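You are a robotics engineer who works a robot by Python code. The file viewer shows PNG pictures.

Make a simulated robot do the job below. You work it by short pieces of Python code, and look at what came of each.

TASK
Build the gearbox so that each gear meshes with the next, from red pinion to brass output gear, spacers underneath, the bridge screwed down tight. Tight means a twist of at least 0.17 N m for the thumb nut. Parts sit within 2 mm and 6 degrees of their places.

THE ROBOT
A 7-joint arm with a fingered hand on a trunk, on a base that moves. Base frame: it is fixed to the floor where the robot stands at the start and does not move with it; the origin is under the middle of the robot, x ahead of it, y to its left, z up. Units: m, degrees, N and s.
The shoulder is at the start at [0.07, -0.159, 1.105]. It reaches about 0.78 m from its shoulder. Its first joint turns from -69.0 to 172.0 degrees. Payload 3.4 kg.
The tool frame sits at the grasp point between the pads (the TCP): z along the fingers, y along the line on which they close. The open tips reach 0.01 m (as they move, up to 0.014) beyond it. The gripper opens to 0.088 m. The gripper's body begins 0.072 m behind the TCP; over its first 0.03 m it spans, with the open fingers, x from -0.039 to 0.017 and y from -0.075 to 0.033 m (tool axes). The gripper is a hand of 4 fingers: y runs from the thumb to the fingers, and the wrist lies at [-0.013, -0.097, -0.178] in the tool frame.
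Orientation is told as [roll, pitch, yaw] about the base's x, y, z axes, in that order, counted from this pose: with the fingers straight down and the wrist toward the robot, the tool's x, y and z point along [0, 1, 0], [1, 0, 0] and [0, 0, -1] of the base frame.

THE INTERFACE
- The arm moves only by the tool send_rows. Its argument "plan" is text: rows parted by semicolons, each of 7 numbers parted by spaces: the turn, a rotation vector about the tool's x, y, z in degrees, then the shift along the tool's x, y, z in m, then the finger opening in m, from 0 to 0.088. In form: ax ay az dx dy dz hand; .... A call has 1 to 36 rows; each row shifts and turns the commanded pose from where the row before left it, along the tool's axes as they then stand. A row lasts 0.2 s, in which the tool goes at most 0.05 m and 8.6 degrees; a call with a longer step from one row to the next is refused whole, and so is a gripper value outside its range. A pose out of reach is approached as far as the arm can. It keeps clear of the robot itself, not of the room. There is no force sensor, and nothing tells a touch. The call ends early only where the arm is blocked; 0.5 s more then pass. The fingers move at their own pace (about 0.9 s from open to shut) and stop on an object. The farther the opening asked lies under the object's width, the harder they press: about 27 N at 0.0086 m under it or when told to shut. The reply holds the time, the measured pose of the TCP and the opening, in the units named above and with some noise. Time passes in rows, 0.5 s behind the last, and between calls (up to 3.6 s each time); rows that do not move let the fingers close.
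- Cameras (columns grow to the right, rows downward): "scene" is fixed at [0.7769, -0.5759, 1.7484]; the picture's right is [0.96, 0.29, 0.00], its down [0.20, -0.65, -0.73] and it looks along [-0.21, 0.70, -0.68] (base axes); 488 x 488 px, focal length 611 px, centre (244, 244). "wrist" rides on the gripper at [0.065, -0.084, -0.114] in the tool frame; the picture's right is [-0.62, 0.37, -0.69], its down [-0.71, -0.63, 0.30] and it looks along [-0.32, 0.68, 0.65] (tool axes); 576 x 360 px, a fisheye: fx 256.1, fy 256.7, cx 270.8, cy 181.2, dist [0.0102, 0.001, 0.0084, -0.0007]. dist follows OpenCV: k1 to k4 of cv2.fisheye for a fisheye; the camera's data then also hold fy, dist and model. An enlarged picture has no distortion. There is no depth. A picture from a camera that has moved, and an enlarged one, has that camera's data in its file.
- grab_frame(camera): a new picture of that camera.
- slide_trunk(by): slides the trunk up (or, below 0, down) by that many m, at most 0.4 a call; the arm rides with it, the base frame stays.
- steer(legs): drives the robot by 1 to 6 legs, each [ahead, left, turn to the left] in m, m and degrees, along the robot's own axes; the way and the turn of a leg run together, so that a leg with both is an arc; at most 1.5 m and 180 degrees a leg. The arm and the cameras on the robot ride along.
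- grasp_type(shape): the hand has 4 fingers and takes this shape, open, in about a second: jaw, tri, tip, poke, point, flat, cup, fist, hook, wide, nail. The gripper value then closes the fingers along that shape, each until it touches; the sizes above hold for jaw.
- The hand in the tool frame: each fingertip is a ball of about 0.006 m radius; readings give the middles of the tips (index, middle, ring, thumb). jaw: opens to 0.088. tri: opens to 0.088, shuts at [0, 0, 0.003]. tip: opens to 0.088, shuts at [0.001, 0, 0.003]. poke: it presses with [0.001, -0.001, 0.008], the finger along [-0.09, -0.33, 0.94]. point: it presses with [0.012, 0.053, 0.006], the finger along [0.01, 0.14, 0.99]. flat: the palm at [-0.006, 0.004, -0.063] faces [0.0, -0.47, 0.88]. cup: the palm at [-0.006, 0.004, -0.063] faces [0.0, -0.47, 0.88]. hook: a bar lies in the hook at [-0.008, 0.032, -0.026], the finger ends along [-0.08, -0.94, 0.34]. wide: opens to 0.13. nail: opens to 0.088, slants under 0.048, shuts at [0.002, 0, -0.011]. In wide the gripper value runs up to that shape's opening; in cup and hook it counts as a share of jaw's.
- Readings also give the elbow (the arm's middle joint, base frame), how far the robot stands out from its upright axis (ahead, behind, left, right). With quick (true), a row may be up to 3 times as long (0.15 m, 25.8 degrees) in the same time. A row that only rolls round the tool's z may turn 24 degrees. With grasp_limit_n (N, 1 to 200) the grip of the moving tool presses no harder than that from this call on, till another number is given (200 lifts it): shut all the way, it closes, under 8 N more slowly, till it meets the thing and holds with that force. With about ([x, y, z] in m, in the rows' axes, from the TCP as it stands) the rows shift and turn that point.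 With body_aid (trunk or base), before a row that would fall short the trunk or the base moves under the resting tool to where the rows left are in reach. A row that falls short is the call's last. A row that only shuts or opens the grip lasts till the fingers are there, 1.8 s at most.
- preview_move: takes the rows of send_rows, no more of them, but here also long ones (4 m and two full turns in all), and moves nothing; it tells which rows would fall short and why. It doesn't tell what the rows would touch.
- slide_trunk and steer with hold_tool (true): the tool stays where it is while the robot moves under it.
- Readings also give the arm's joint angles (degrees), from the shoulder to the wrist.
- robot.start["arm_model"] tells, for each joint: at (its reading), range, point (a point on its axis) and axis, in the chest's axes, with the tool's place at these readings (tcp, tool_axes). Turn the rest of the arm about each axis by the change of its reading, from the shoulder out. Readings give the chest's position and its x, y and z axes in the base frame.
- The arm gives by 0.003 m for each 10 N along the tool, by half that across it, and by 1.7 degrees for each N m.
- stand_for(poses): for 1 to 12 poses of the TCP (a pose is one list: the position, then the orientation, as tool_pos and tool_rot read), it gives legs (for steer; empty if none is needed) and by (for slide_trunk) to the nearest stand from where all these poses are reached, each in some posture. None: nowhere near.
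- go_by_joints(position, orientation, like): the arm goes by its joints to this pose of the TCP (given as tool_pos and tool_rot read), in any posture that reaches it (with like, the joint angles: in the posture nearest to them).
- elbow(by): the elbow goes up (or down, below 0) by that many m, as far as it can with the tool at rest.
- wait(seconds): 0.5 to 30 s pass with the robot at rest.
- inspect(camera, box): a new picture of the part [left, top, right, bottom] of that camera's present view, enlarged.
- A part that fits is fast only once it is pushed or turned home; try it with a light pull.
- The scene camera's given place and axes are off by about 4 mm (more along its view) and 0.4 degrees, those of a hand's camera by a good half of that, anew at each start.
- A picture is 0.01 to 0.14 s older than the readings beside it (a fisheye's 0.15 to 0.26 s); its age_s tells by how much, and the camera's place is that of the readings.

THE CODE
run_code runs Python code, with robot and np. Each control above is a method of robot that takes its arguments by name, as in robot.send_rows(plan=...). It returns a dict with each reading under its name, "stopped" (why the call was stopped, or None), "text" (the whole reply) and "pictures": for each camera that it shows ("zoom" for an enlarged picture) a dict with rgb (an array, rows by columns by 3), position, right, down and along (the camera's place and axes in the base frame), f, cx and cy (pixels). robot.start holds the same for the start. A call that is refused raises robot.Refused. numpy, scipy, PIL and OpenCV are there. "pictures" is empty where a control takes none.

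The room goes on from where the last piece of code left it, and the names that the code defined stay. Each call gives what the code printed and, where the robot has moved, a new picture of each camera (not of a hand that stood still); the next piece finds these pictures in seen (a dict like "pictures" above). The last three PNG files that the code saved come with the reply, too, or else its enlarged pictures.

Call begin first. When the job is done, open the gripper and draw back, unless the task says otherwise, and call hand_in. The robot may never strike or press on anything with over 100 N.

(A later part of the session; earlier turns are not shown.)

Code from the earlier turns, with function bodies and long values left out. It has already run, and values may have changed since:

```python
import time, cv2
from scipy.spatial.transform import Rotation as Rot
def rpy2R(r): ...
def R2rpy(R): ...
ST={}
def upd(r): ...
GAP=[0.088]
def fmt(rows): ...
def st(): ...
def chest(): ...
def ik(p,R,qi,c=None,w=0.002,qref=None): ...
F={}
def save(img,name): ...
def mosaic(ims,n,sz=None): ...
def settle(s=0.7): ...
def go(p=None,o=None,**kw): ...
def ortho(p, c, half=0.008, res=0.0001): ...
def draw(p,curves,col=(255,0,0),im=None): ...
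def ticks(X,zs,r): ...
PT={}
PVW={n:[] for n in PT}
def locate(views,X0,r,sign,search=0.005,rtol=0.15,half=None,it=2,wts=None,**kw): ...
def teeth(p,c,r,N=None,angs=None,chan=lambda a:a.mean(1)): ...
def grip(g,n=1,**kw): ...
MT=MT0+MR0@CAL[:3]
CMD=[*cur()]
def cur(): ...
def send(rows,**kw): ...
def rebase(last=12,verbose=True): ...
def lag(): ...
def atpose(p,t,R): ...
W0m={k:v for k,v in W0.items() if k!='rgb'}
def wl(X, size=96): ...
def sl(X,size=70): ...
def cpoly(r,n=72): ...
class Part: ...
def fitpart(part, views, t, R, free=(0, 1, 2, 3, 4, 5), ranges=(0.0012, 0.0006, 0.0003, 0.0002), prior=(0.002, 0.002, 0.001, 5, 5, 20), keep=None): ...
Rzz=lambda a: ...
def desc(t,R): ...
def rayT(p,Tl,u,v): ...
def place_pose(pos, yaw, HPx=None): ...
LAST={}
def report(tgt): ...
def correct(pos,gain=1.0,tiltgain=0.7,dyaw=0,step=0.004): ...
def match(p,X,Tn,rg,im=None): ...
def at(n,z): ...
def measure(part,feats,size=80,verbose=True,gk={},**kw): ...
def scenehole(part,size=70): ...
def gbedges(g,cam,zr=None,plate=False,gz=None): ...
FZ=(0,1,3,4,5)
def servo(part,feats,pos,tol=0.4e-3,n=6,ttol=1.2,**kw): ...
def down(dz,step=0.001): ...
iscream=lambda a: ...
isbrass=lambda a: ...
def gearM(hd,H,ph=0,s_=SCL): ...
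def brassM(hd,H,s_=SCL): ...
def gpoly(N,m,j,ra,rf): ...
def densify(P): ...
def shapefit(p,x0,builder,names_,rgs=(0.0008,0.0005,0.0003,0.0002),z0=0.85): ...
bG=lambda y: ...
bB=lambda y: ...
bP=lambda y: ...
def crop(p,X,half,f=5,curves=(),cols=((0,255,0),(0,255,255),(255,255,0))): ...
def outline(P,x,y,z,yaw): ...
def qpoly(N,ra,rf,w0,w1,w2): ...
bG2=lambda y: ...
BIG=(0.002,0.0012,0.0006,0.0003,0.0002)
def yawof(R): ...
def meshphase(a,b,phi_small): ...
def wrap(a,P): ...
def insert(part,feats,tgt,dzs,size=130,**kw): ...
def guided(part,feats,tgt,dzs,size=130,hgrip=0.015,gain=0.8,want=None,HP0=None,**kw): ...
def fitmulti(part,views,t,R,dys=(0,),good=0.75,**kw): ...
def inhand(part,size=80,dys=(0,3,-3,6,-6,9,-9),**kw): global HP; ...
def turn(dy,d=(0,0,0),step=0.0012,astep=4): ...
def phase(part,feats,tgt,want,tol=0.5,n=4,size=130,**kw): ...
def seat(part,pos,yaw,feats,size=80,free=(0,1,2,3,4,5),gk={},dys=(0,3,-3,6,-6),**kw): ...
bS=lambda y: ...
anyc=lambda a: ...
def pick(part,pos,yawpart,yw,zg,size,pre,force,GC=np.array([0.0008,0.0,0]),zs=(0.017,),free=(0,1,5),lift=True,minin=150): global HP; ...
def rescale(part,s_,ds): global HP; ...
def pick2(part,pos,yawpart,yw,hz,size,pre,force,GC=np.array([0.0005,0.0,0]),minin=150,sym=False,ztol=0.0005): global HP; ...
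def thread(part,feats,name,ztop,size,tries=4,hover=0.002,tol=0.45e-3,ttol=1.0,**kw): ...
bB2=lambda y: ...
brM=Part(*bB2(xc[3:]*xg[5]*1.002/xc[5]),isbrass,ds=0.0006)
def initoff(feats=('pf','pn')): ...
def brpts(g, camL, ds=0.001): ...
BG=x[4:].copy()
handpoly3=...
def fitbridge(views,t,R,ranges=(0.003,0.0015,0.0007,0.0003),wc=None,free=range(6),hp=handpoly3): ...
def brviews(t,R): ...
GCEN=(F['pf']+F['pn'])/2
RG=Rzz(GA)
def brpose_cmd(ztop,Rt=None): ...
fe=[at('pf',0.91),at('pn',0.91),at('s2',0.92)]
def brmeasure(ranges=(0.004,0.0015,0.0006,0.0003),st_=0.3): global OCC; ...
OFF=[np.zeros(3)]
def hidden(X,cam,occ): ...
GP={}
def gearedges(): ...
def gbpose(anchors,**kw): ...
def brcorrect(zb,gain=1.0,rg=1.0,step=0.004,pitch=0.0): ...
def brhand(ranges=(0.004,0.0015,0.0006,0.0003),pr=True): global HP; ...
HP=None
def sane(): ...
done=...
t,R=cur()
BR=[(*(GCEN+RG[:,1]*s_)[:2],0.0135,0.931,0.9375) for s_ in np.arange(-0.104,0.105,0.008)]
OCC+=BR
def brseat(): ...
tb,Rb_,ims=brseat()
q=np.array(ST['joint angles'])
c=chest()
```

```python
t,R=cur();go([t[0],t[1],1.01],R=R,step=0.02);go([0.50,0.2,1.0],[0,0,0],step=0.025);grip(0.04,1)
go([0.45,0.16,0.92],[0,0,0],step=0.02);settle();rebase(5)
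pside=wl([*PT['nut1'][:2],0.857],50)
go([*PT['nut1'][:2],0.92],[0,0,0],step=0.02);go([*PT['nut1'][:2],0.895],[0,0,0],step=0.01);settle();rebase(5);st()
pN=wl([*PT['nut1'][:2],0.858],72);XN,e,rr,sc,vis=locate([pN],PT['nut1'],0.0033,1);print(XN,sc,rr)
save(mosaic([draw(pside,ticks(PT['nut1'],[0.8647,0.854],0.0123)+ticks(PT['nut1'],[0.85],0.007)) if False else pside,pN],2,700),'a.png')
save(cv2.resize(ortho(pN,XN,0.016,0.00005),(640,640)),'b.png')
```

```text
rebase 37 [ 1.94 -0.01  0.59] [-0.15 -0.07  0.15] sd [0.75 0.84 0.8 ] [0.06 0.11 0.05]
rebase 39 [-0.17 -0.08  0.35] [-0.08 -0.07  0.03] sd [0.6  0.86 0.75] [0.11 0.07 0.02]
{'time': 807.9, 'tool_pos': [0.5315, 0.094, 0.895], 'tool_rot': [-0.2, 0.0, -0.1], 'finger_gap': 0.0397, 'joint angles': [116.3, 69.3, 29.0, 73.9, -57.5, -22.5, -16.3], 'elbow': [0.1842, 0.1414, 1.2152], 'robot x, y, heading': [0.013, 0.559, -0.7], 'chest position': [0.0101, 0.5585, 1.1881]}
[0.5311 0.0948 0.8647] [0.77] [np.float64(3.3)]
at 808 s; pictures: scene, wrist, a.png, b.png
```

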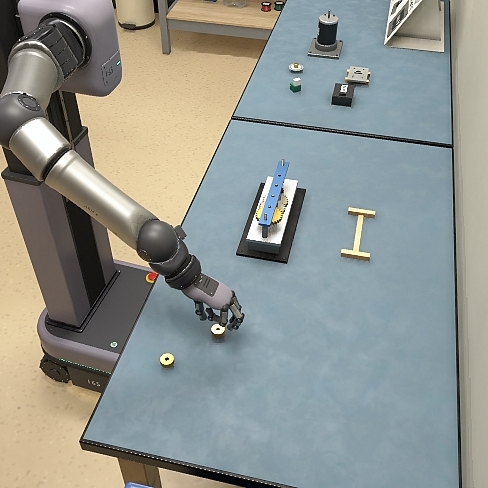

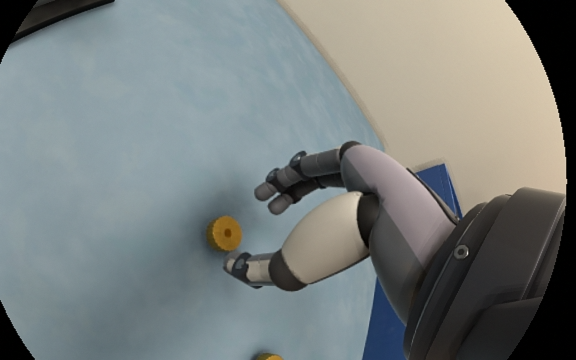

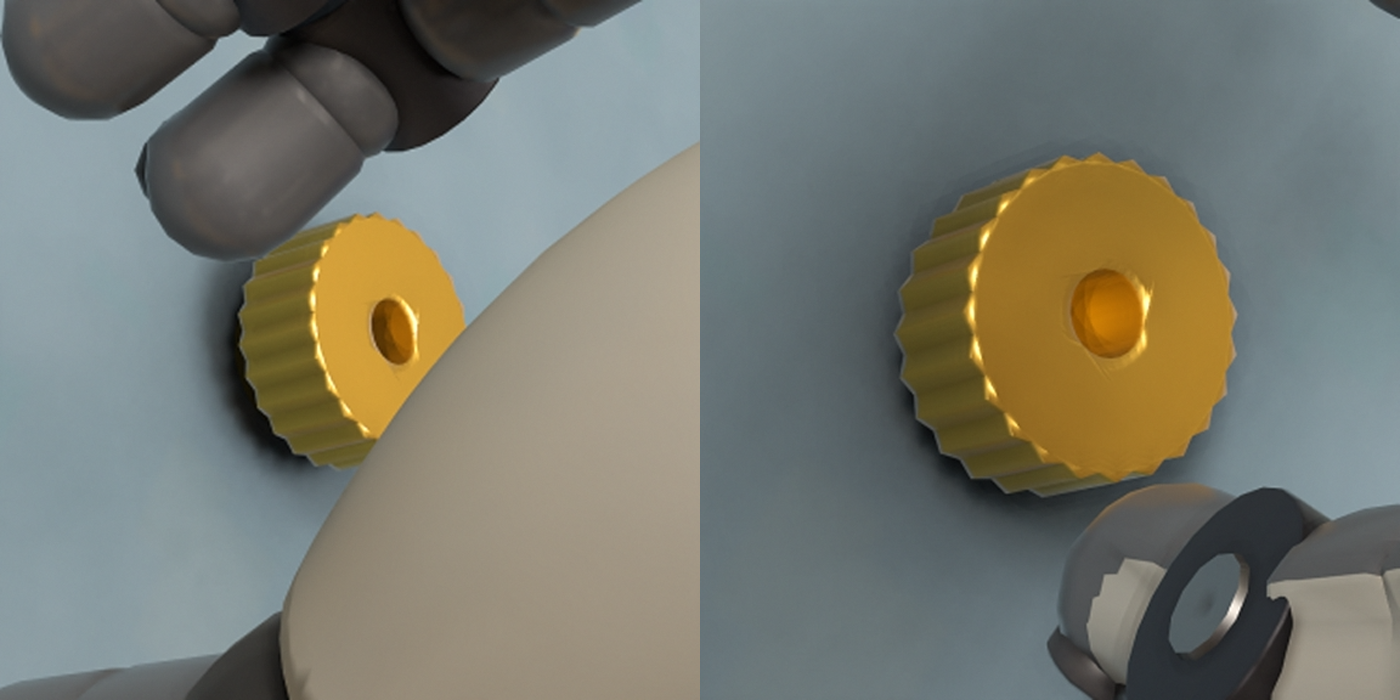

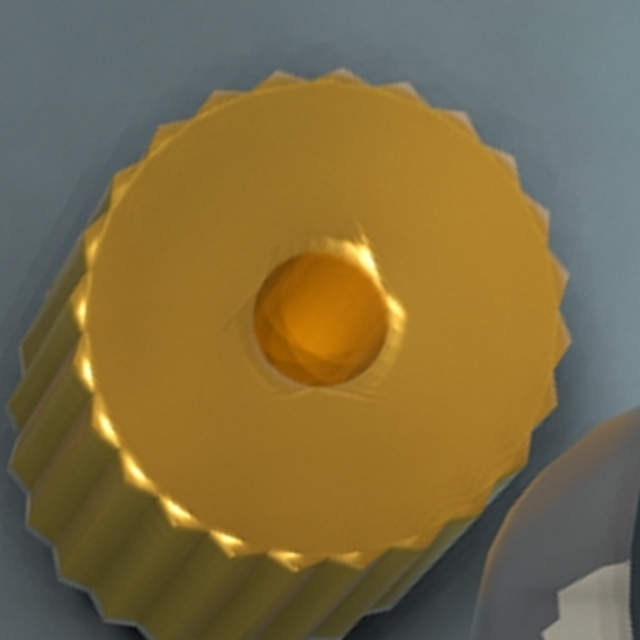

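```python
def kpoly(ra,rf,N=24):
    P=[]
    for k in range(N):
        a=2*np.pi*k/N;A=np.array([ra*np.cos(a),ra*np.sin(a)]);B=np.array([rf*np.cos(a+np.pi/N),rf*np.sin(a+np.pi/N)]);C=np.array([ra*np.cos(a+2*np.pi/N),ra*np.sin(a+2*np.pi/N)])
        P+=[A+(B-A)*u for u in(0,.33,.67)]+[B+(C-B)*u for u in(0,.33,.67)]
    return np.array(P)
psn=sl(PT['nut2'],70);print(locate([PVW['nut2'][0],psn],PT['nut2'],0.0033,1)[:4])
bN=lambda y:([(kpoly(y[1],y[2]),0,y[0],0),(cpoly(y[3]),y[0],y[0]+y[4],0)],y[5])
yn=teeth(pN,XN-[0,0,0.0003],0.0123,24,angs=np.arange(-100,40,.5),chan=lambda a:a[:,0]-a[:,2])[1];print(yn)
xn=shapefit(pN,[XN[0],XN[1],yn/1000,0.0098,0.0126,0.0119,0.0118,0.0003,0.0033],bN,['hk','ra','rf','rt','ch','hole'],z0=0.8545)
nutM=Part([(kpoly(xn[4],xn[5]),0,xn[3],0),(cpoly(0.006),xn[3],xn[3]+xn[7],0)],xn[8],isbrass,ds=0.0003)
keep=~((np.abs(np.linalg.norm(nutM.X[:,:2],axis=1)-0.006)<1e-4));nutM.X,nutM.T=nutM.X[keep],nutM.T[keep]
t,R,info,ims=fitpart(nutM,[pN],[xn[0],xn[1],0.8545],Rzz(xn[2]*1000));print(desc(t,R),info)
t2,R2,info,ims2=fitmulti(nutM,[psn],[*PT['nut2'][:2],0.8545],Rzz(0),(0,4,8,12),free=(0,1,5));print(desc(t2,R2),info)
save(mosaic(ims+ims2,2,600),'a.png')
```

```text
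(array([0.4664, 0.0032, 0.8647]), [0.72, 0.72], [np.float64(3.3), np.float64(3.3)], [0.86, 0.75])
9.960452317659396
{'x': 531.24, 'y': 94.72, 'yaw': 9.92, 'hk': 9.94, 'ra': 12.64, 'rf': 11.94, 'rt': 12.1, 'ch': 0.17, 'hole': 3.38} 200 0.020095708168182222
t=[531.18  94.79 854.63] tilt=[ 0.01 -0.14] yaw=9.9 {'n': 361, 'inl': 336, 'med': 0.02196879415977431}
t=[465.86   2.75 854.5 ] tilt=[0. 0.] yaw=5.9 {'n': 314, 'inl': 193, 'med': 0.052239142788209625}
at 808 s; pictures: a.png
```

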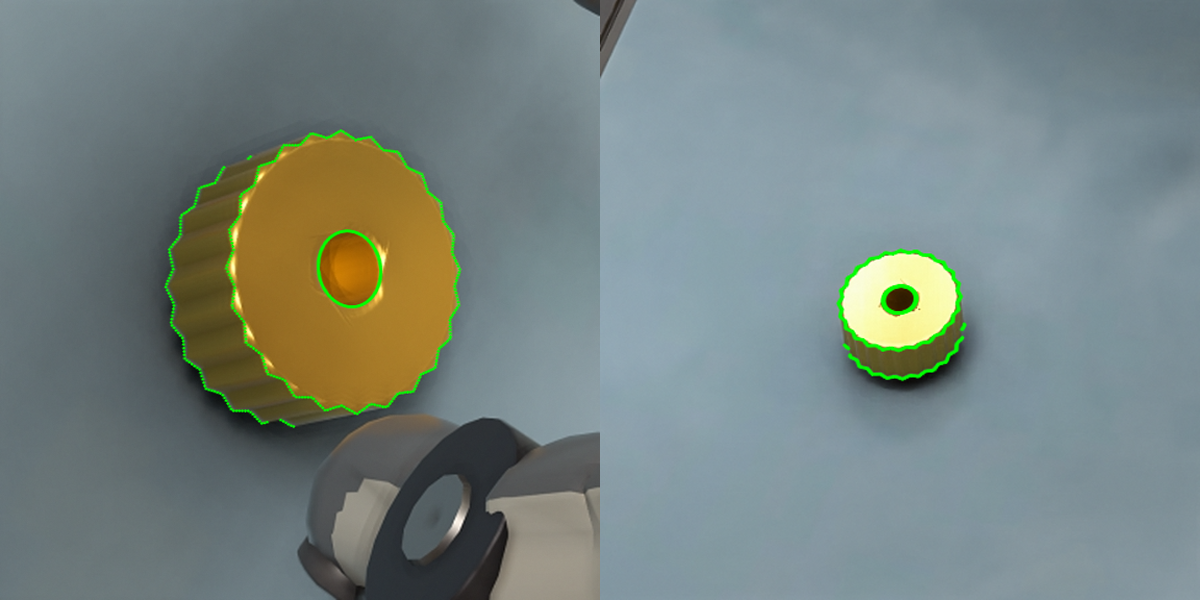

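```python
nutM.ninl=280
ok=pick2(nutM,t,yawof(R),0,0.008,72,0.036,6,minin=150,ztol=0.0007);print(ok)
assert ok
t,R=cur();go([t[0],t[1],1.0],R=R,step=0.02)
t,R=place_pose(at('pn',0.985),30);go(t,R=R,step=0.025);settle(0.5)
NK=dict(size=72,ranges=BIG[1:])
def brextra():
    X,Tn=brpts(BG,np.array([-1,0,1.]),ds=0.0015);k=~((np.abs(np.abs(X[:,1])-BG[6])<0.0045)&(np.abs(X[:,0])<0.005))&~((np.abs(X[:,0])<0.005)&(X[:,1]<0.03)&(X[:,1]>-0.07))&(X[:,2]>-0.001)
    return X[k]@Rb_.T+tb,Tn[k]@Rb_.T
g_=gearedges();b_=brextra();EXT=(np.vstack([g_[0],b_[0]]),np.vstack([g_[1],b_[1]]))
p=wl(at('s3',0.915),120);tq,Rq,info,ims=fitmulti(brM,[p],GP['s3'][1],GP['s3'][2],(0,),free=(0,1,2,5),ranges=(0.003,)+BIG);print(desc(tq,Rq),info);OFF[0]=GP['s3'][1]-tq;print(OFF)
fe=[at('pn',0.925),at('s2',0.92),at('pf',0.93)]
measure(nutM,fe,**NK);report(F['pn'])
save(mosaic([LAST['im']]+LAST['ims'],2,576),'b.png')
```

```text
t=[530.51  95.04 854.4 ] tilt=[0. 0.] yaw=10.0 {'n': 343, 'inl': 332, 'med': 0.022981817693711857} [ 0.25 -0.67  0.23]
t=[530.84  95.75 855.03] tilt=[0. 0.] yaw=10.0 {'n': 348, 'inl': 328, 'med': 0.030030279331471676} [ 0.71  0.33 -0.63]
t=[530.18  95.37 854.51] tilt=[0. 0.] yaw=9.9 {'n': 354, 'inl': 340, 'med': 0.024149257391694583} [-0.38 -0.67  0.52]
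0.0187 [[0.007, 0.0156, 0.0039], [-0.007, 0.0141, 0.0027], [-0.0207, -0.0047, -0.0544], [-0.0005, -0.016, 0.0017]]
closed t=[530.46  95.06 854.73] tilt=[0.28 1.46] yaw=9.5 [-0.1935 -0.3796  8.2974] {'n': 318, 'inl': 310, 'med': 0.015469429729938915}
lifted t=[531.63  94.23 885.23] tilt=[-0.34  2.14] yaw=9.4 [-1.0178  0.7931  9.8012] {'n': 330, 'inl': 306, 'med': 0.02825277163819516} [[0.007, 0.0156, 0.0039], [-0.007, 0.0141, 0.0027], [-0.0213, -0.0038, -0.0551], [-0.0005, -0.016, 0.0017]]
True
t=[549.83 375.33 910.17] tilt=[0. 0.] yaw=26.1 {'n': 351, 'inl': 317, 'med': 0.03103505771015995}
[array([ 0.0018,  0.    , -0.    ])]
gb n=919 inl=758 d=[ 1.77 -0.46  0.2 ] rot=[ 0.13  0.2  -0.31] sd=[0.11 0.07 0.17]
off [ 0.56 -0.34] z 986.44 tilt [ 0.84 -0.01] yaw 39.4 HP [-0.3  -0.19  8.6 ] inl 346/354 true-cmd [ 1.77 -0.46  0.2 ]
at 823 s; pictures: scene, wrist, a.png, b.png
```

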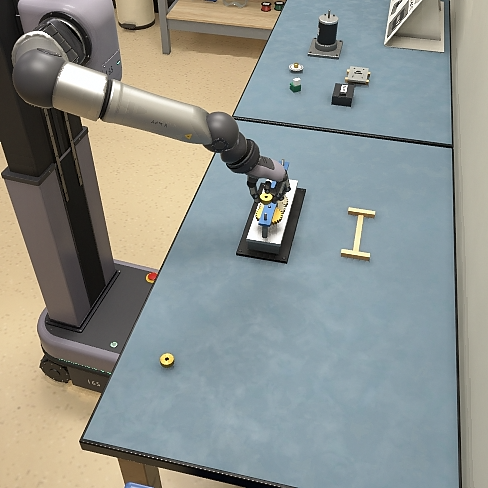

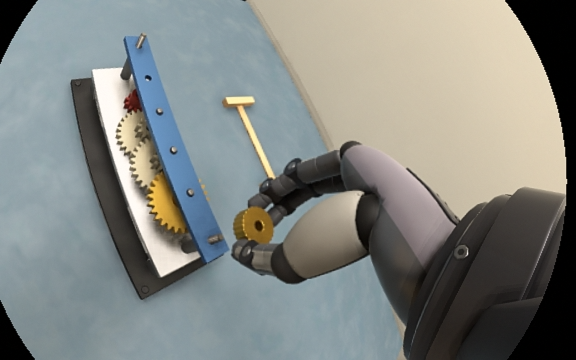

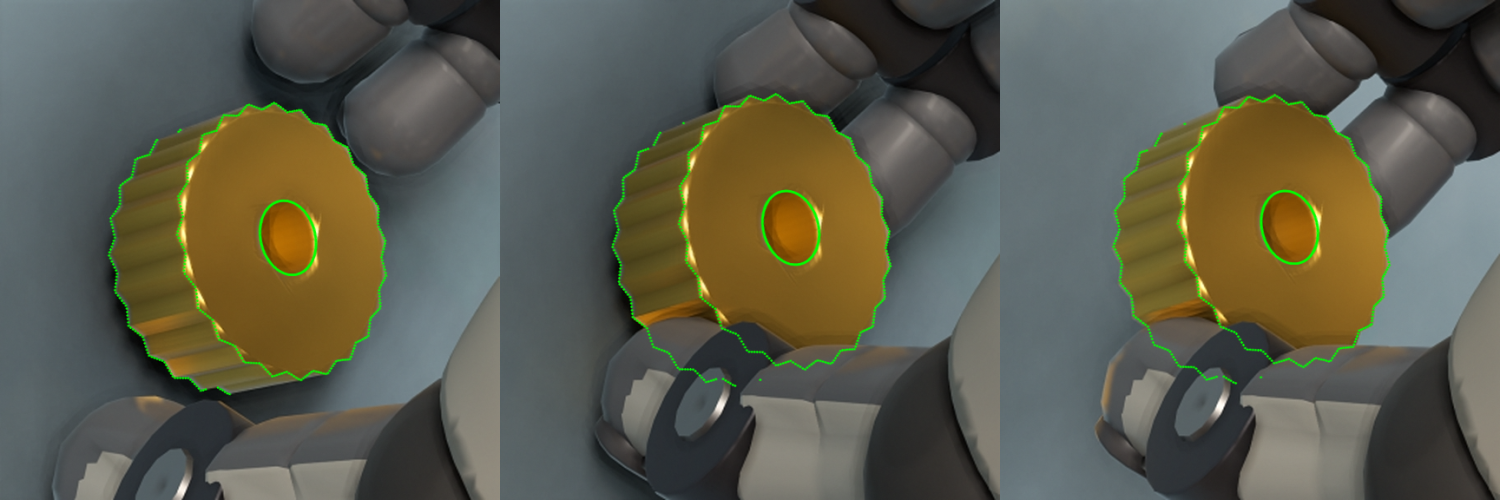

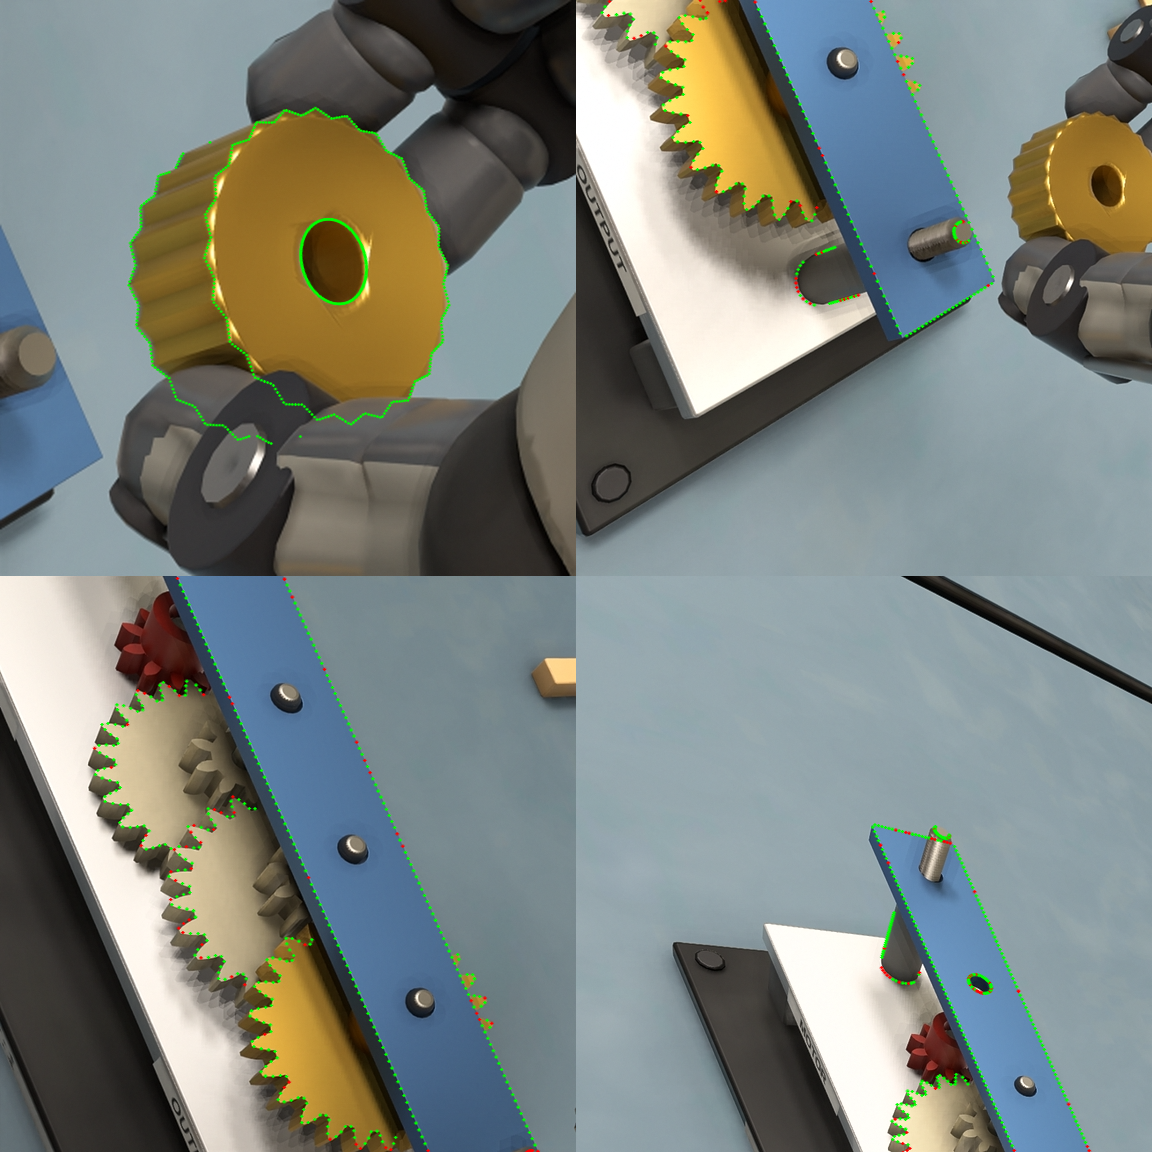

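```python
HP=(MT+(HP[0]-MT)*(0.00845-MT[2])/(HP[0][2]-MT[2]),HP[1])
NK=dict(size=72,ranges=BIG[1:],free=FZ)
fe=[at('pn',0.925),at('s2',0.92)]
correct(at('pn',0.966),step=0.007,tiltgain=1);measure(nutM,fe,**NK);report(F['pn']);ps=scenehole(nutM)
tp,Rp=LAST['tp'],LAST['Rp'];ts,Rs,info,ims=fitpart(nutM,[ps],tp,Rp,free=(0,2),ranges=(0.001,0.0006,0.0004));print((ts-tp)*1000,info)
save(mosaic([LAST['im'],crop(ps,tp,90,4)],2,720),'a.png')
def turnrows(dy,dz=0,g=None,astep=8.0,c=None):
    # rows that turn the tool about the vertical through the nut's axis
    t,R=cur();c=t+R@HP[0] if c is None else c;n=max(1,int(np.ceil(abs(dy)/astep)));rows=[];g=GAP[0] if g is None else g;ta,Ra=t,R
    for i in range(1,n+1):
        Q=Rzz(dy*i/n);tb_=c+Q@(t-c)+[0,0,dz*i/n];Rn=Q@R
        rows.append([*np.degrees(Rot.from_matrix(Ra.T@Rn).as_rotvec()),*(Ra.T@(tb_-ta)),g]);ta,Ra=tb_,Rn
    return rows
print(robot.preview_move(plan=fmt(turnrows(55)))['text']);print(robot.preview_move(plan=fmt(turnrows(-130)))['text']);st()
```

```text
gb n=511 inl=453 d=[ 1.63 -0.68  0.64] rot=[-0.06  0.28 -0.37] sd=[0.13 0.07 0.16]
off [-0.32 -0.23] z 966.60 tilt [0.19 0.18] yaw 39.3 HP [-0.19 -0.33  8.45] inl 324/336 true-cmd [ 1.63 -0.68  0.64]
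scene: hole off [-0.89  0.77  0.  ] score 0.71 depth corr -0.95 [0.05, 0.05]
[-0.6231 -0.5092  1.1144] {'n': 426, 'inl': 304, 'med': 0.06664976777631897}
every row is in reach
fingertips at the last pose, as now bent (base frame): [[0.547, 0.35, 0.971], [0.561, 0.348, 0.972], [0.575, 0.328, 1.029], [0.552, 0.317, 0.973]]
every row is in reach
fingertips at the last pose, as now bent (base frame): [[0.558, 0.318, 0.971], [0.544, 0.322, 0.972], [0.532, 0.342, 1.029], [0.556, 0.351, 0.973]]
{'time': 824.8, 'tool_pos': [0.5541, 0.3353, 0.9754], 'tool_rot': [2.1, -0.3, 29.8], 'finger_gap': 0.0187, 'joint angles': [126.0, 55.4, 34.2, 96.7, -63.8, -27.3, -8.5], 'elbow': [0.2227, 0.1759, 1.2726], 'robot x, y, heading': [0.013, 0.559, -0.7], 'chest position': [0.0104, 0.5593, 1.1898]}
at 825 s; pictures: scene, wrist, a.png
```

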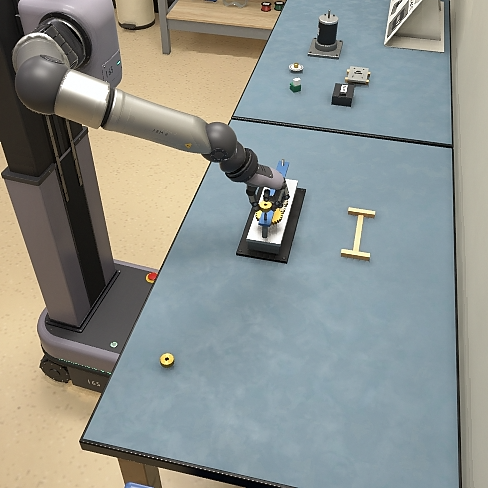

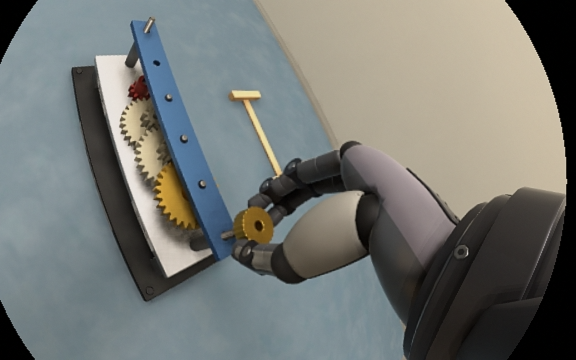

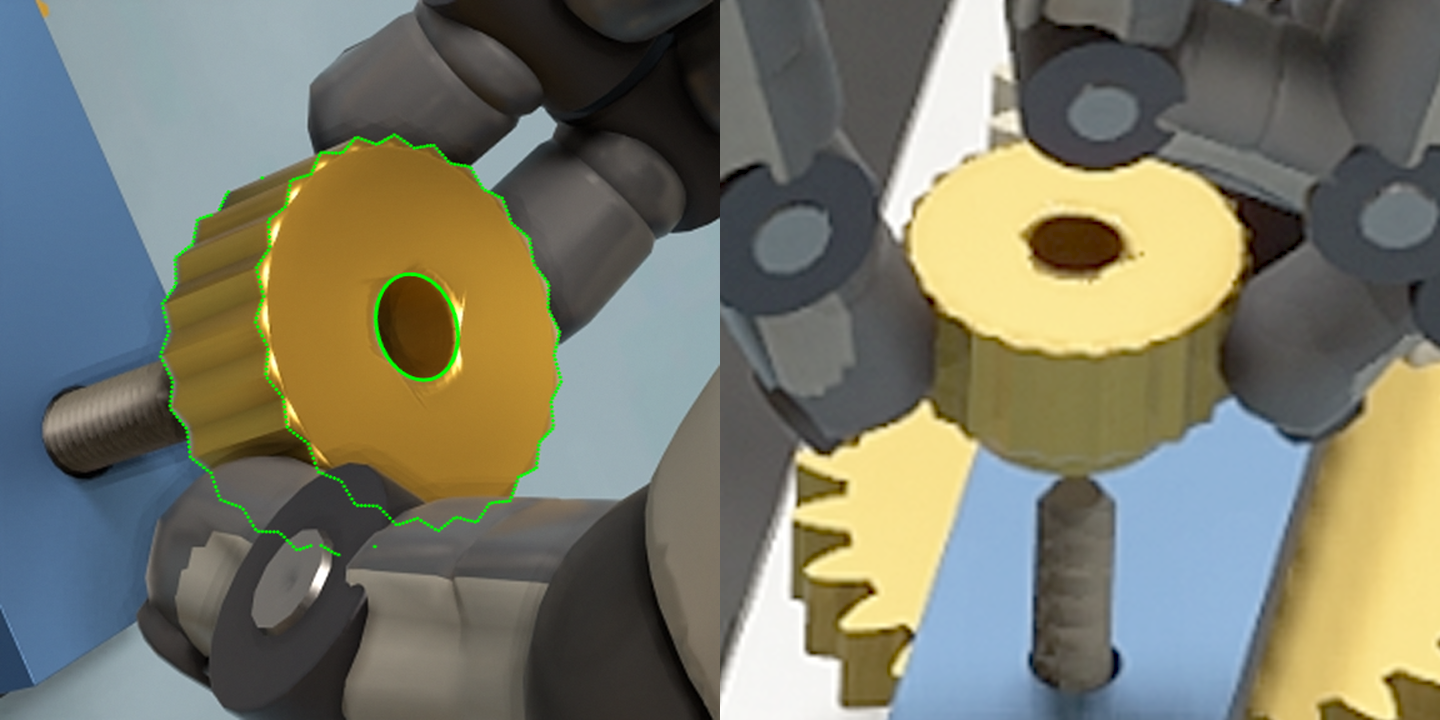

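```python
t_,R_,info,ims=fitbridge([ps],tb,Rb_,ranges=(0.001,0.0005),free=(0,2));print('scene bias',(t_-tb)*1000,info)
s_=0.9955;HP=(MT+(HP[0]-MT)*s_,HP[1]);nutM.X=nutM.X*s_;nutM.H*=s_;nutM.hole*=s_
send(turnrows(45));measure(nutM,fe,**NK);report(F['pn']);st()
ok=servo(nutM,fe,at('pn',0.9605),tol=0.4e-3,n=7,ttol=1.0,**NK);print(ok,LAST['gb'])
if ok:
    for dz in (0.003,0.002,0.002,0.002,0.002):
        z0=LAST['tp'][2];down(dz);measure(nutM,fe,verbose=False,size=72,ranges=BIG[1:]);report(F['pn'])
        if LAST['T'][0][2]-CMD[0][2]-OFF[0][2]>0.0006 and z0-LAST['tp'][2]<0.001: print('stopped');break
save(mosaic([LAST['im'],crop(sl(LAST['tp'],70),LAST['tp'],120,3)],2,720),'a.png')
```

```text
scene bias [-0.3611 -0.023   0.7397] {'n': 194, 'inl': 175, 'per': [192]}
gb n=553 inl=481 d=[-0.47 -0.97  1.49] rot=[ 0.23  0.01 -0.08] sd=[0.12 0.09 0.24]
off [-2.65 -0.78] z 968.00 tilt [ 0.   -0.38] yaw 83.4 HP [-0.19 -0.99  7.88] inl 317/332 true-cmd [-0.47 -0.97  1.49]
{'time': 827.0, 'tool_pos': [0.553, 0.3346, 0.9751], 'tool_rot': [1.9, -0.6, 74.8], 'finger_gap': 0.0186, 'joint angles': [104.6, 52.0, 58.9, 72.0, -36.8, -61.3, -74.6], 'elbow': [0.265, 0.1921, 1.2224], 'robot x, y, heading': [0.013, 0.559, -0.7], 'chest position': [0.0107, 0.5593, 1.1898]}
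off [-2.46 -0.82] z 967.50 tilt [ 0.07 -0.26] yaw 83.2 HP [-0.18 -1.01  7.88] inl 309/326 true-cmd [-0.27 -1.    0.98]
off [ 0.2 -0.2] z 960.08 tilt [-0.03 -0.32] yaw 83.3 HP [-0.2  -0.99  7.88] inl 317/329 true-cmd [-0.09 -1.21  0.56]
True gb n=521 inl=461 d=[-0.09 -1.21  0.56] rot=[ 0.21  0.02 -0.13] sd=[0.12 0.1  0.24]
off [-0.13 -0.14] z 957.25 tilt [ 0.71 -1.2 ] yaw 83.2 HP [-0.31 -1.01  7.94] inl 317/323 true-cmd [-0.52 -1.09  0.79]
off [ 0.07 -0.42] z 955.21 tilt [ 0.72 -1.55] yaw 83.1 HP [-0.35 -0.84  8.03] inl 336/343 true-cmd [-0.4  -1.54  0.85]
off [0.28 0.35] z 954.03 tilt [ 0.65 -1.25] yaw 83.1 HP [-0.38 -0.87  8.1 ] inl 338/345 true-cmd [-0.21 -0.72  1.74]
off [ 0.38 -0.01] z 951.64 tilt [ 0.79 -1.26] yaw 83.2 HP [-0.3  -0.96  7.99] inl 336/344 true-cmd [-0.01 -1.02  1.24]
off [-0.05 -0.41] z 949.53 tilt [ 0.84 -1.3 ] yaw 83.2 HP [-0.29 -0.97  7.98] inl 340/348 true-cmd [-0.43 -1.42  1.13]
at 835 s; pictures: scene, wrist, a.png
```

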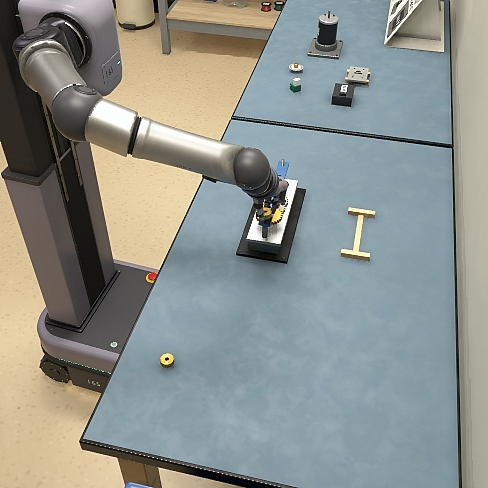

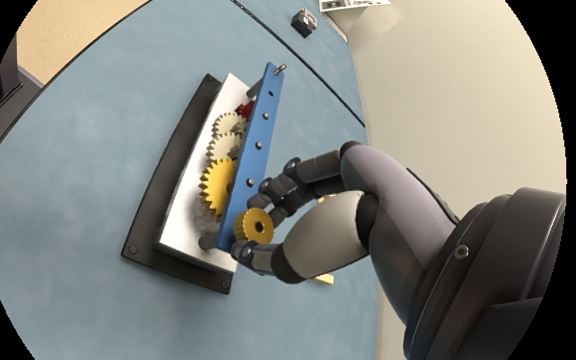

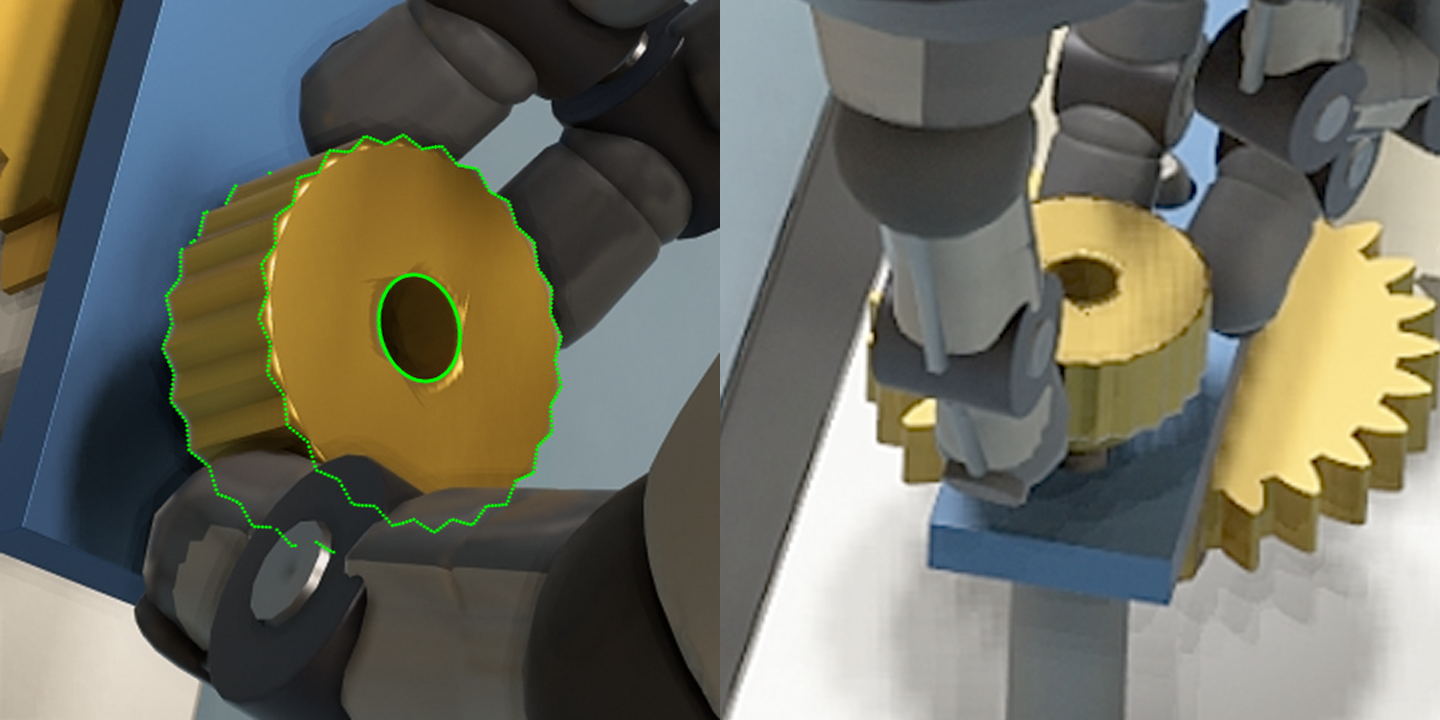

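```python
NF=dict(size=72,ranges=BIG[1:])
for dz in (0.0015,0.0015,0.0015,0.0015,0.0015):
    z0=LAST['tp'][2];down(dz);measure(nutM,fe,verbose=False,**NF);report(F['pn'])
    if LAST['T'][0][2]-CMD[0][2]+(0.008-HP[0][2])>0.0024: print('stopped');break
save(mosaic([LAST['im'],crop(sl(LAST['tp'],70),LAST['tp'],120,3)],2,720),'a.png')
```

```text
off [-0.41  0.24] z 947.46 tilt [ 0.55 -1.21] yaw 82.8 HP [-0.33 -0.97  7.98] inl 322/333 true-cmd [-0.83 -0.76  0.55]
off [-0.01  0.31] z 946.31 tilt [-0.19 -0.68] yaw 82.9 HP [-0.25 -1.12  8.06] inl 326/334 true-cmd [-0.3  -0.56  0.98]
off [-0.03  0.19] z 946.41 tilt [-0.22 -0.65] yaw 82.8 HP [-0.5  -1.14  7.24] inl 315/330 true-cmd [-0.59 -0.58  1.77]
stopped
at 839 s; pictures: scene, wrist, a.png
```

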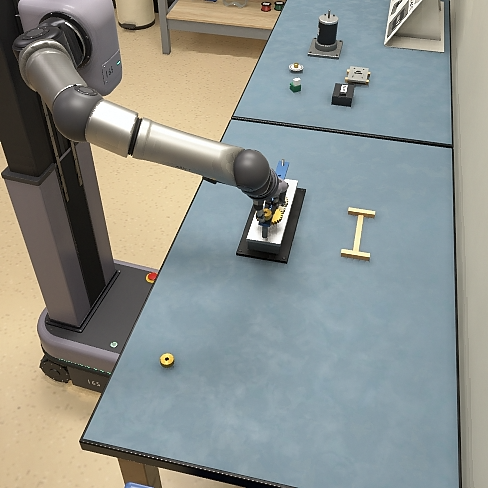

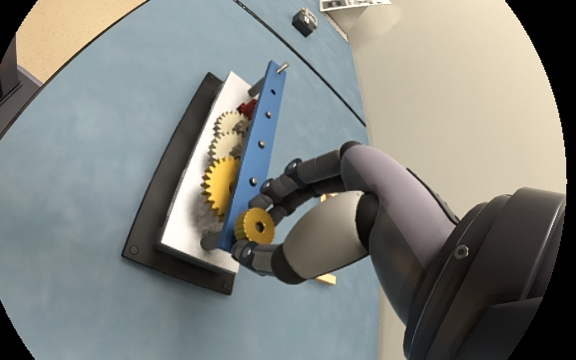

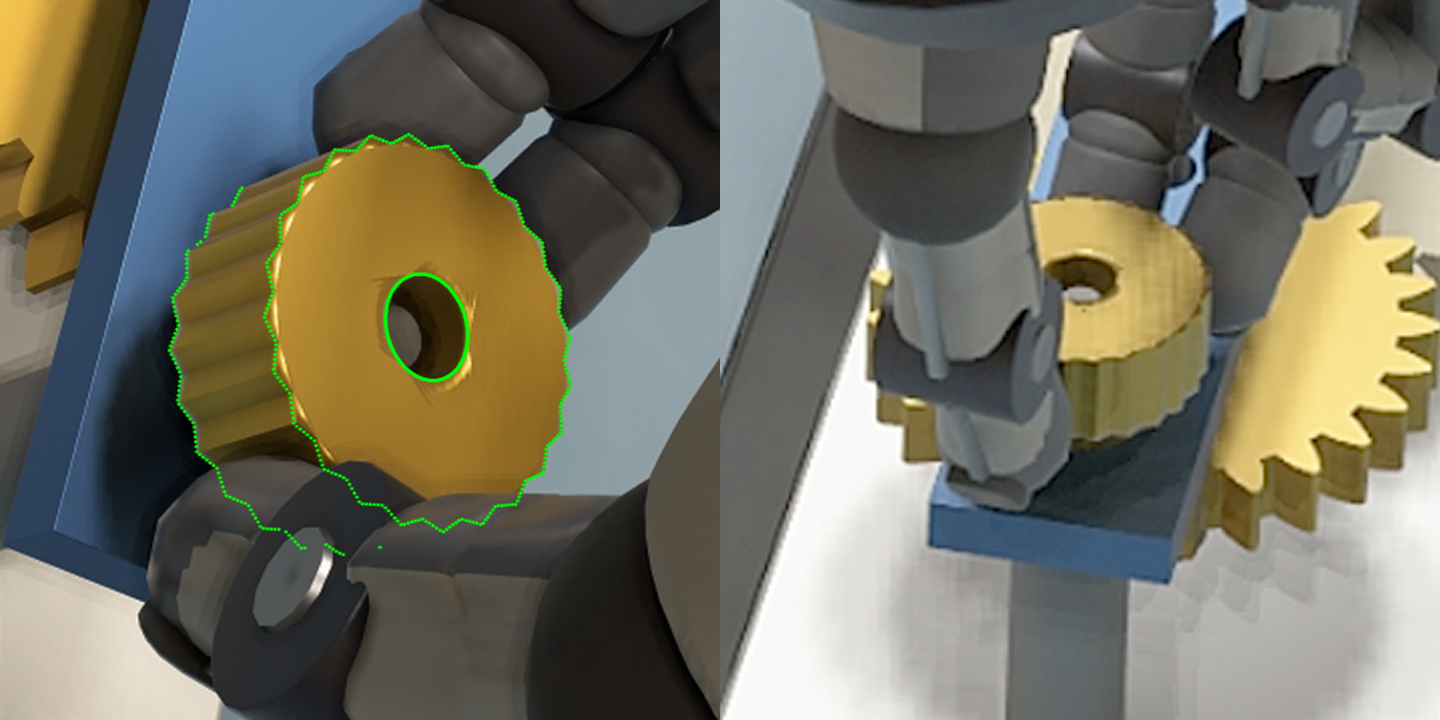

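```python
def toolyaw(): return R2rpy(cur()[1])[2]
NC=cur()[0]+cur()[1]@np.array([-0.0003,-0.001,0.008]);print(NC-F['pn'])
fe=[at('pn',0.925),at('s2',0.925)]
for i in range(5):
    send(turnrows(-30,-0.0001,c=NC,astep=6));measure(nutM,fe,verbose=False,**NF);print(round(toolyaw()),end=' ');report(F['pn']);print('   ',LAST['gb'],ST['joint angles'],lag())
save(mosaic([LAST['im']]+LAST['ims'],3,500),'a.png')
```

```text
[ 0.0004  0.0009 -0.0097]
45 off [0.98 0.49] z 945.12 tilt [-0.12 -0.65] yaw 56.2 HP [-0.59 -0.27  8.39] inl 249/259 true-cmd [-0.1  -0.82  1.73]
    gb n=448 inl=411 d=[-0.1  -0.82  1.73] rot=[ 0.34  0.08 -0.12] sd=[0.11 0.05 0.14] [113.0, 57.2, 46.6, 88.4, -49.5, -35.1, -39.1] (array([1.4, 0.4, 1.9]), array([ 0.6,  0.1, -0. ]))
15 off [-0.05  0.27] z 946.31 tilt [-0.52 -0.02] yaw 25.3 HP [ 0.05 -1.08  6.94] inl 316/322 true-cmd [-0.27 -0.95  1.55]
    gb n=408 inl=359 d=[-0.27 -0.95  1.55] rot=[-0.1   0.04 -0.31] sd=[0.1  0.07 0.14] [135.1, 34.4, 8.8, 101.6, -67.2, -5.0, 23.6] (array([ 0.4, -0.4,  0.5]), array([ 0.1,  0. , -0.2]))
-15 off [-0.07  0.31] z 946.36 tilt [-0.46  0.32] yaw -4.4 HP [ 0.19 -1.53  6.9 ] inl 280/289 true-cmd [-0.08 -1.21  1.66]
    gb n=369 inl=358 d=[-0.08 -1.21  1.66] rot=[-0.02 -0.2  -0.03] sd=[0.08 0.08 0.15] [134.9, -3.7, -12.1, 106.9, -32.6, 10.2, 46.4] (array([ 0.1, -0.5,  0.4]), array([ 0.2, -0.3, -0. ]))
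-45 off [-0.07  0.36] z 946.13 tilt [0.15 0.2 ] yaw -32.5 HP [-0.53 -1.6   6.68] inl 283/299 true-cmd [ 0.14 -0.8   1.34]
    gb n=404 inl=332 d=[ 0.14 -0.8   1.34] rot=[-0.18 -0.23 -0.03] sd=[0.06 0.15 0.25] [134.5, -2.3, -2.0, 103.5, 94.7, 21.4, -55.0] (array([-1.2, -0.1,  0.7]), array([ 0.1, -0.3, -0. ]))
-75 off [ 0.2 -0.2] z 945.68 tilt [0.6 0.4] yaw -63.6 HP [-0.97 -1.2   7.05] inl 339/353 true-cmd [ 0.62 -1.18  1.35]
    gb n=343 inl=288 d=[ 0.62 -1.18  1.35] rot=[ 0.16  0.58 -0.14] sd=[0.09 0.19 0.32] [129.2, -1.2, 4.6, 91.9, 118.7, 45.7, -53.6] (array([-1.1,  0.2,  0.6]), array([-0.1, -0. , -0. ]))
at 850 s; pictures: scene, wrist, a.png
```

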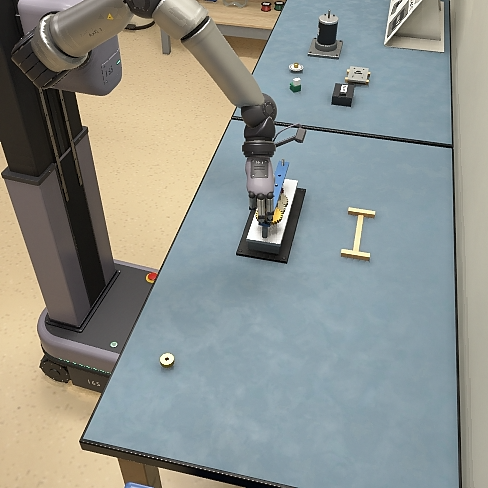

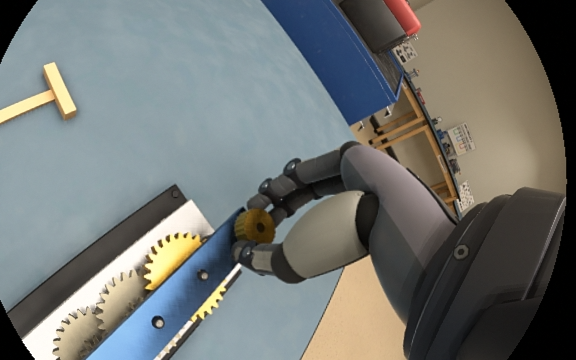

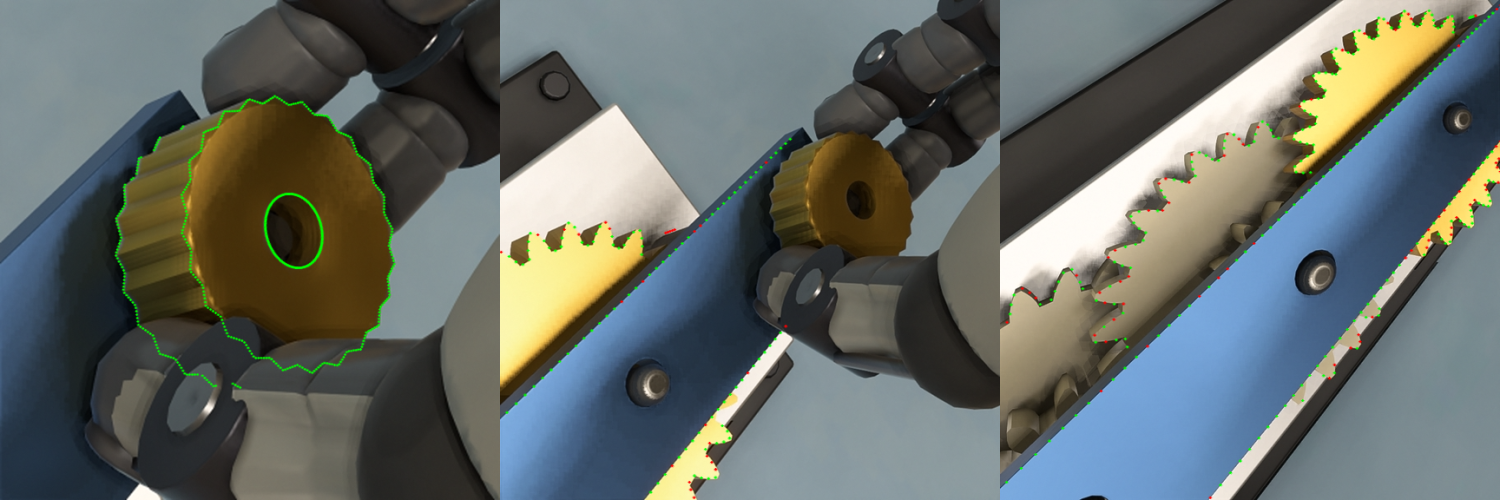

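```python
grip(0.036,3);down(-0.012,0.004);down(-0.04,0.01)
r=upd(robot.slide_trunk(by=-0.12,hold_tool=True));print(r['stopped']);settle();st();print(lag())
NC2=NC+[0,0,0.05]
for dy in (35,35,35,35,-35,-35,-35,-35):
    send(turnrows(dy,c=NC2));print(round(toolyaw()),ST['joint angles'],ST['elbow'],ST['chest position'][2],lag())
```

```text
None
{'time': 857.5, 'tool_pos': [0.5558, 0.3343, 1.0043], 'tool_rot': [1.8, -0.3, -75.0], 'finger_gap': 0.0344, 'joint angles': [148.9, 4.8, 10.4, 89.0, 127.0, 63.8, -73.3], 'elbow': [0.2458, 0.3786, 1.2965], 'robot x, y, heading': [0.013, 0.559, -0.7], 'chest position': [0.0105, 0.5589, 1.0732]}
(array([ 1. , -0.2,  0.9]), array([ 0.1, -0.1, -0. ]))
-40 [156.4, 16.7, 11.8, 101.2, 112.8, 44.8, -95.6] [0.2109, 0.3226, 1.3075] 1.0706 (array([ 0.3, -0.7,  1.6]), array([ 0. ,  0.1, -0.3]))
-5 [156.8, 36.7, 17.5, 102.8, 110.5, 36.5, -135.5] [0.1917, 0.239, 1.2725] 1.0702 (array([ 1.3, -1.4,  0.9]), array([-0. , -0. , -0.1]))
STOPPED time: 862.2
tool_pos: [0.5544, 0.3343, 1.0034]
tool_rot: [1.8, -0.4, 23.6]
finger_gap: 0.0344
shape: tri
fingertips: [[0.0083, 0.0249, 0.0036], [-0.0086, 0.0242, 0.0043], [-0.0209, -0.0054, -0.0461], [0.0001, -0.0234, 0.0029]]
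joint angles: [114.6, 64.1, 78.6, 95.3, 98.7, 62.5, -172.3]
elbow: [0.2085, 0.1596, 1.1259]
out of reach, approached as far as the arm can: row 5 (row 5: joint 7 at its end (1 is at the shoulder); short by 0.0 m and 6.0 degrees)
joints allow a turn about the tool's z of: [160.0, 0.0]
trunk travel left (down, up): [-0.693, 0.147]
robot x, y, heading: [0.0131, 0.559, -0.7]
stands out: [0.604, 0.252, 0.264, 0.466]
chest position: [0.0099, 0.5594, 1.0701]
chest axes: [[0.9999, -0.0169, -0.0005], [0.0169, 0.9999, 0.0013], [0.0005, -0.0013, 1.0]]
24 [114.6, 64.1, 78.6, 95.3, 98.7, 62.5, -172.3] [0.2085, 0.1596, 1.1259] 1.0701 (array([0., 0., 0.]), array([0., 0., 0.]))
STOPPED time: 862.9
tool_pos: [0.5546, 0.3338, 1.0032]
tool_rot: [2.0, -0.4, 24.0]
finger_gap: 0.0344
shape: tri
fingertips: [[0.0083, 0.0249, 0.0036], [-0.0086, 0.0242, 0.0043], [-0.0209, -0.0054, -0.0461], [0.0001, -0.0234, 0.0029]]
joint angles: [103.8, 64.4, 92.4, 95.0, 94.7, 66.9, -172.6]
elbow: [0.2144, 0.1564, 1.1061]
out of reach, approached as far as the arm can: row 1 (row 1: joint 7 at its end (1 is at the shoulder); short by 0.001 m and 7.0 degrees)
joints allow a turn about the tool's z of: [160.0, 0.0]
trunk travel left (down, up): [-0.693, 0.147]
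robot x, y, heading: [0.013, 0.559, -0.7]
stands out: [0.604, 0.252, 0.264, 0.464]
chest position: [0.0099, 0.5592, 1.0704]
chest axes: [[0.9999, -0.0168, -0.0006], [0.0168, 0.9999, 0.0016], [0.0005, -0.0016, 1.0]]
24 [103.8, 64.4, 92.4, 95.0, 94.7, 66.9, -172.6] [0.2144, 0.1564, 1.1061] 1.0704 (array([0., 0., 0.]), array([0., 0., 0.]))
-11 [109.4, 61.7, 86.5, 104.1, 73.1, 76.9, -125.4] [0.2253, 0.1644, 1.1187] 1.0704 (array([-0.1,  0.9,  1.9]), array([-0.1, -0.2, -0.1]))
-46 [110.3, 51.4, 84.3, 100.7, 66.3, 97.4, -89.7] [0.2596, 0.1988, 1.1355] 1.0687 (array([0.1, 0.4, 1.8]), array([-0.1, -0.2, -0.1]))
-81 [117.9, 37.5, 70.5, 86.4, 78.6, 109.0, -59.9] [0.2893, 0.2481, 1.1716] 1.0684 (array([ 0.1, -0.2,  1.8]), array([-0.2, -0.1,  0. ]))
-116 [122.0, 21.8, 52.1, 64.1, 103.4, 112.8, -37.8] [0.312, 0.316, 1.1973] 1.0715 (array([-0.5,  1.3,  1.7]), array([-0.2, -0.1, -0.1]))
at 869 s; pictures: scene, wrist
```

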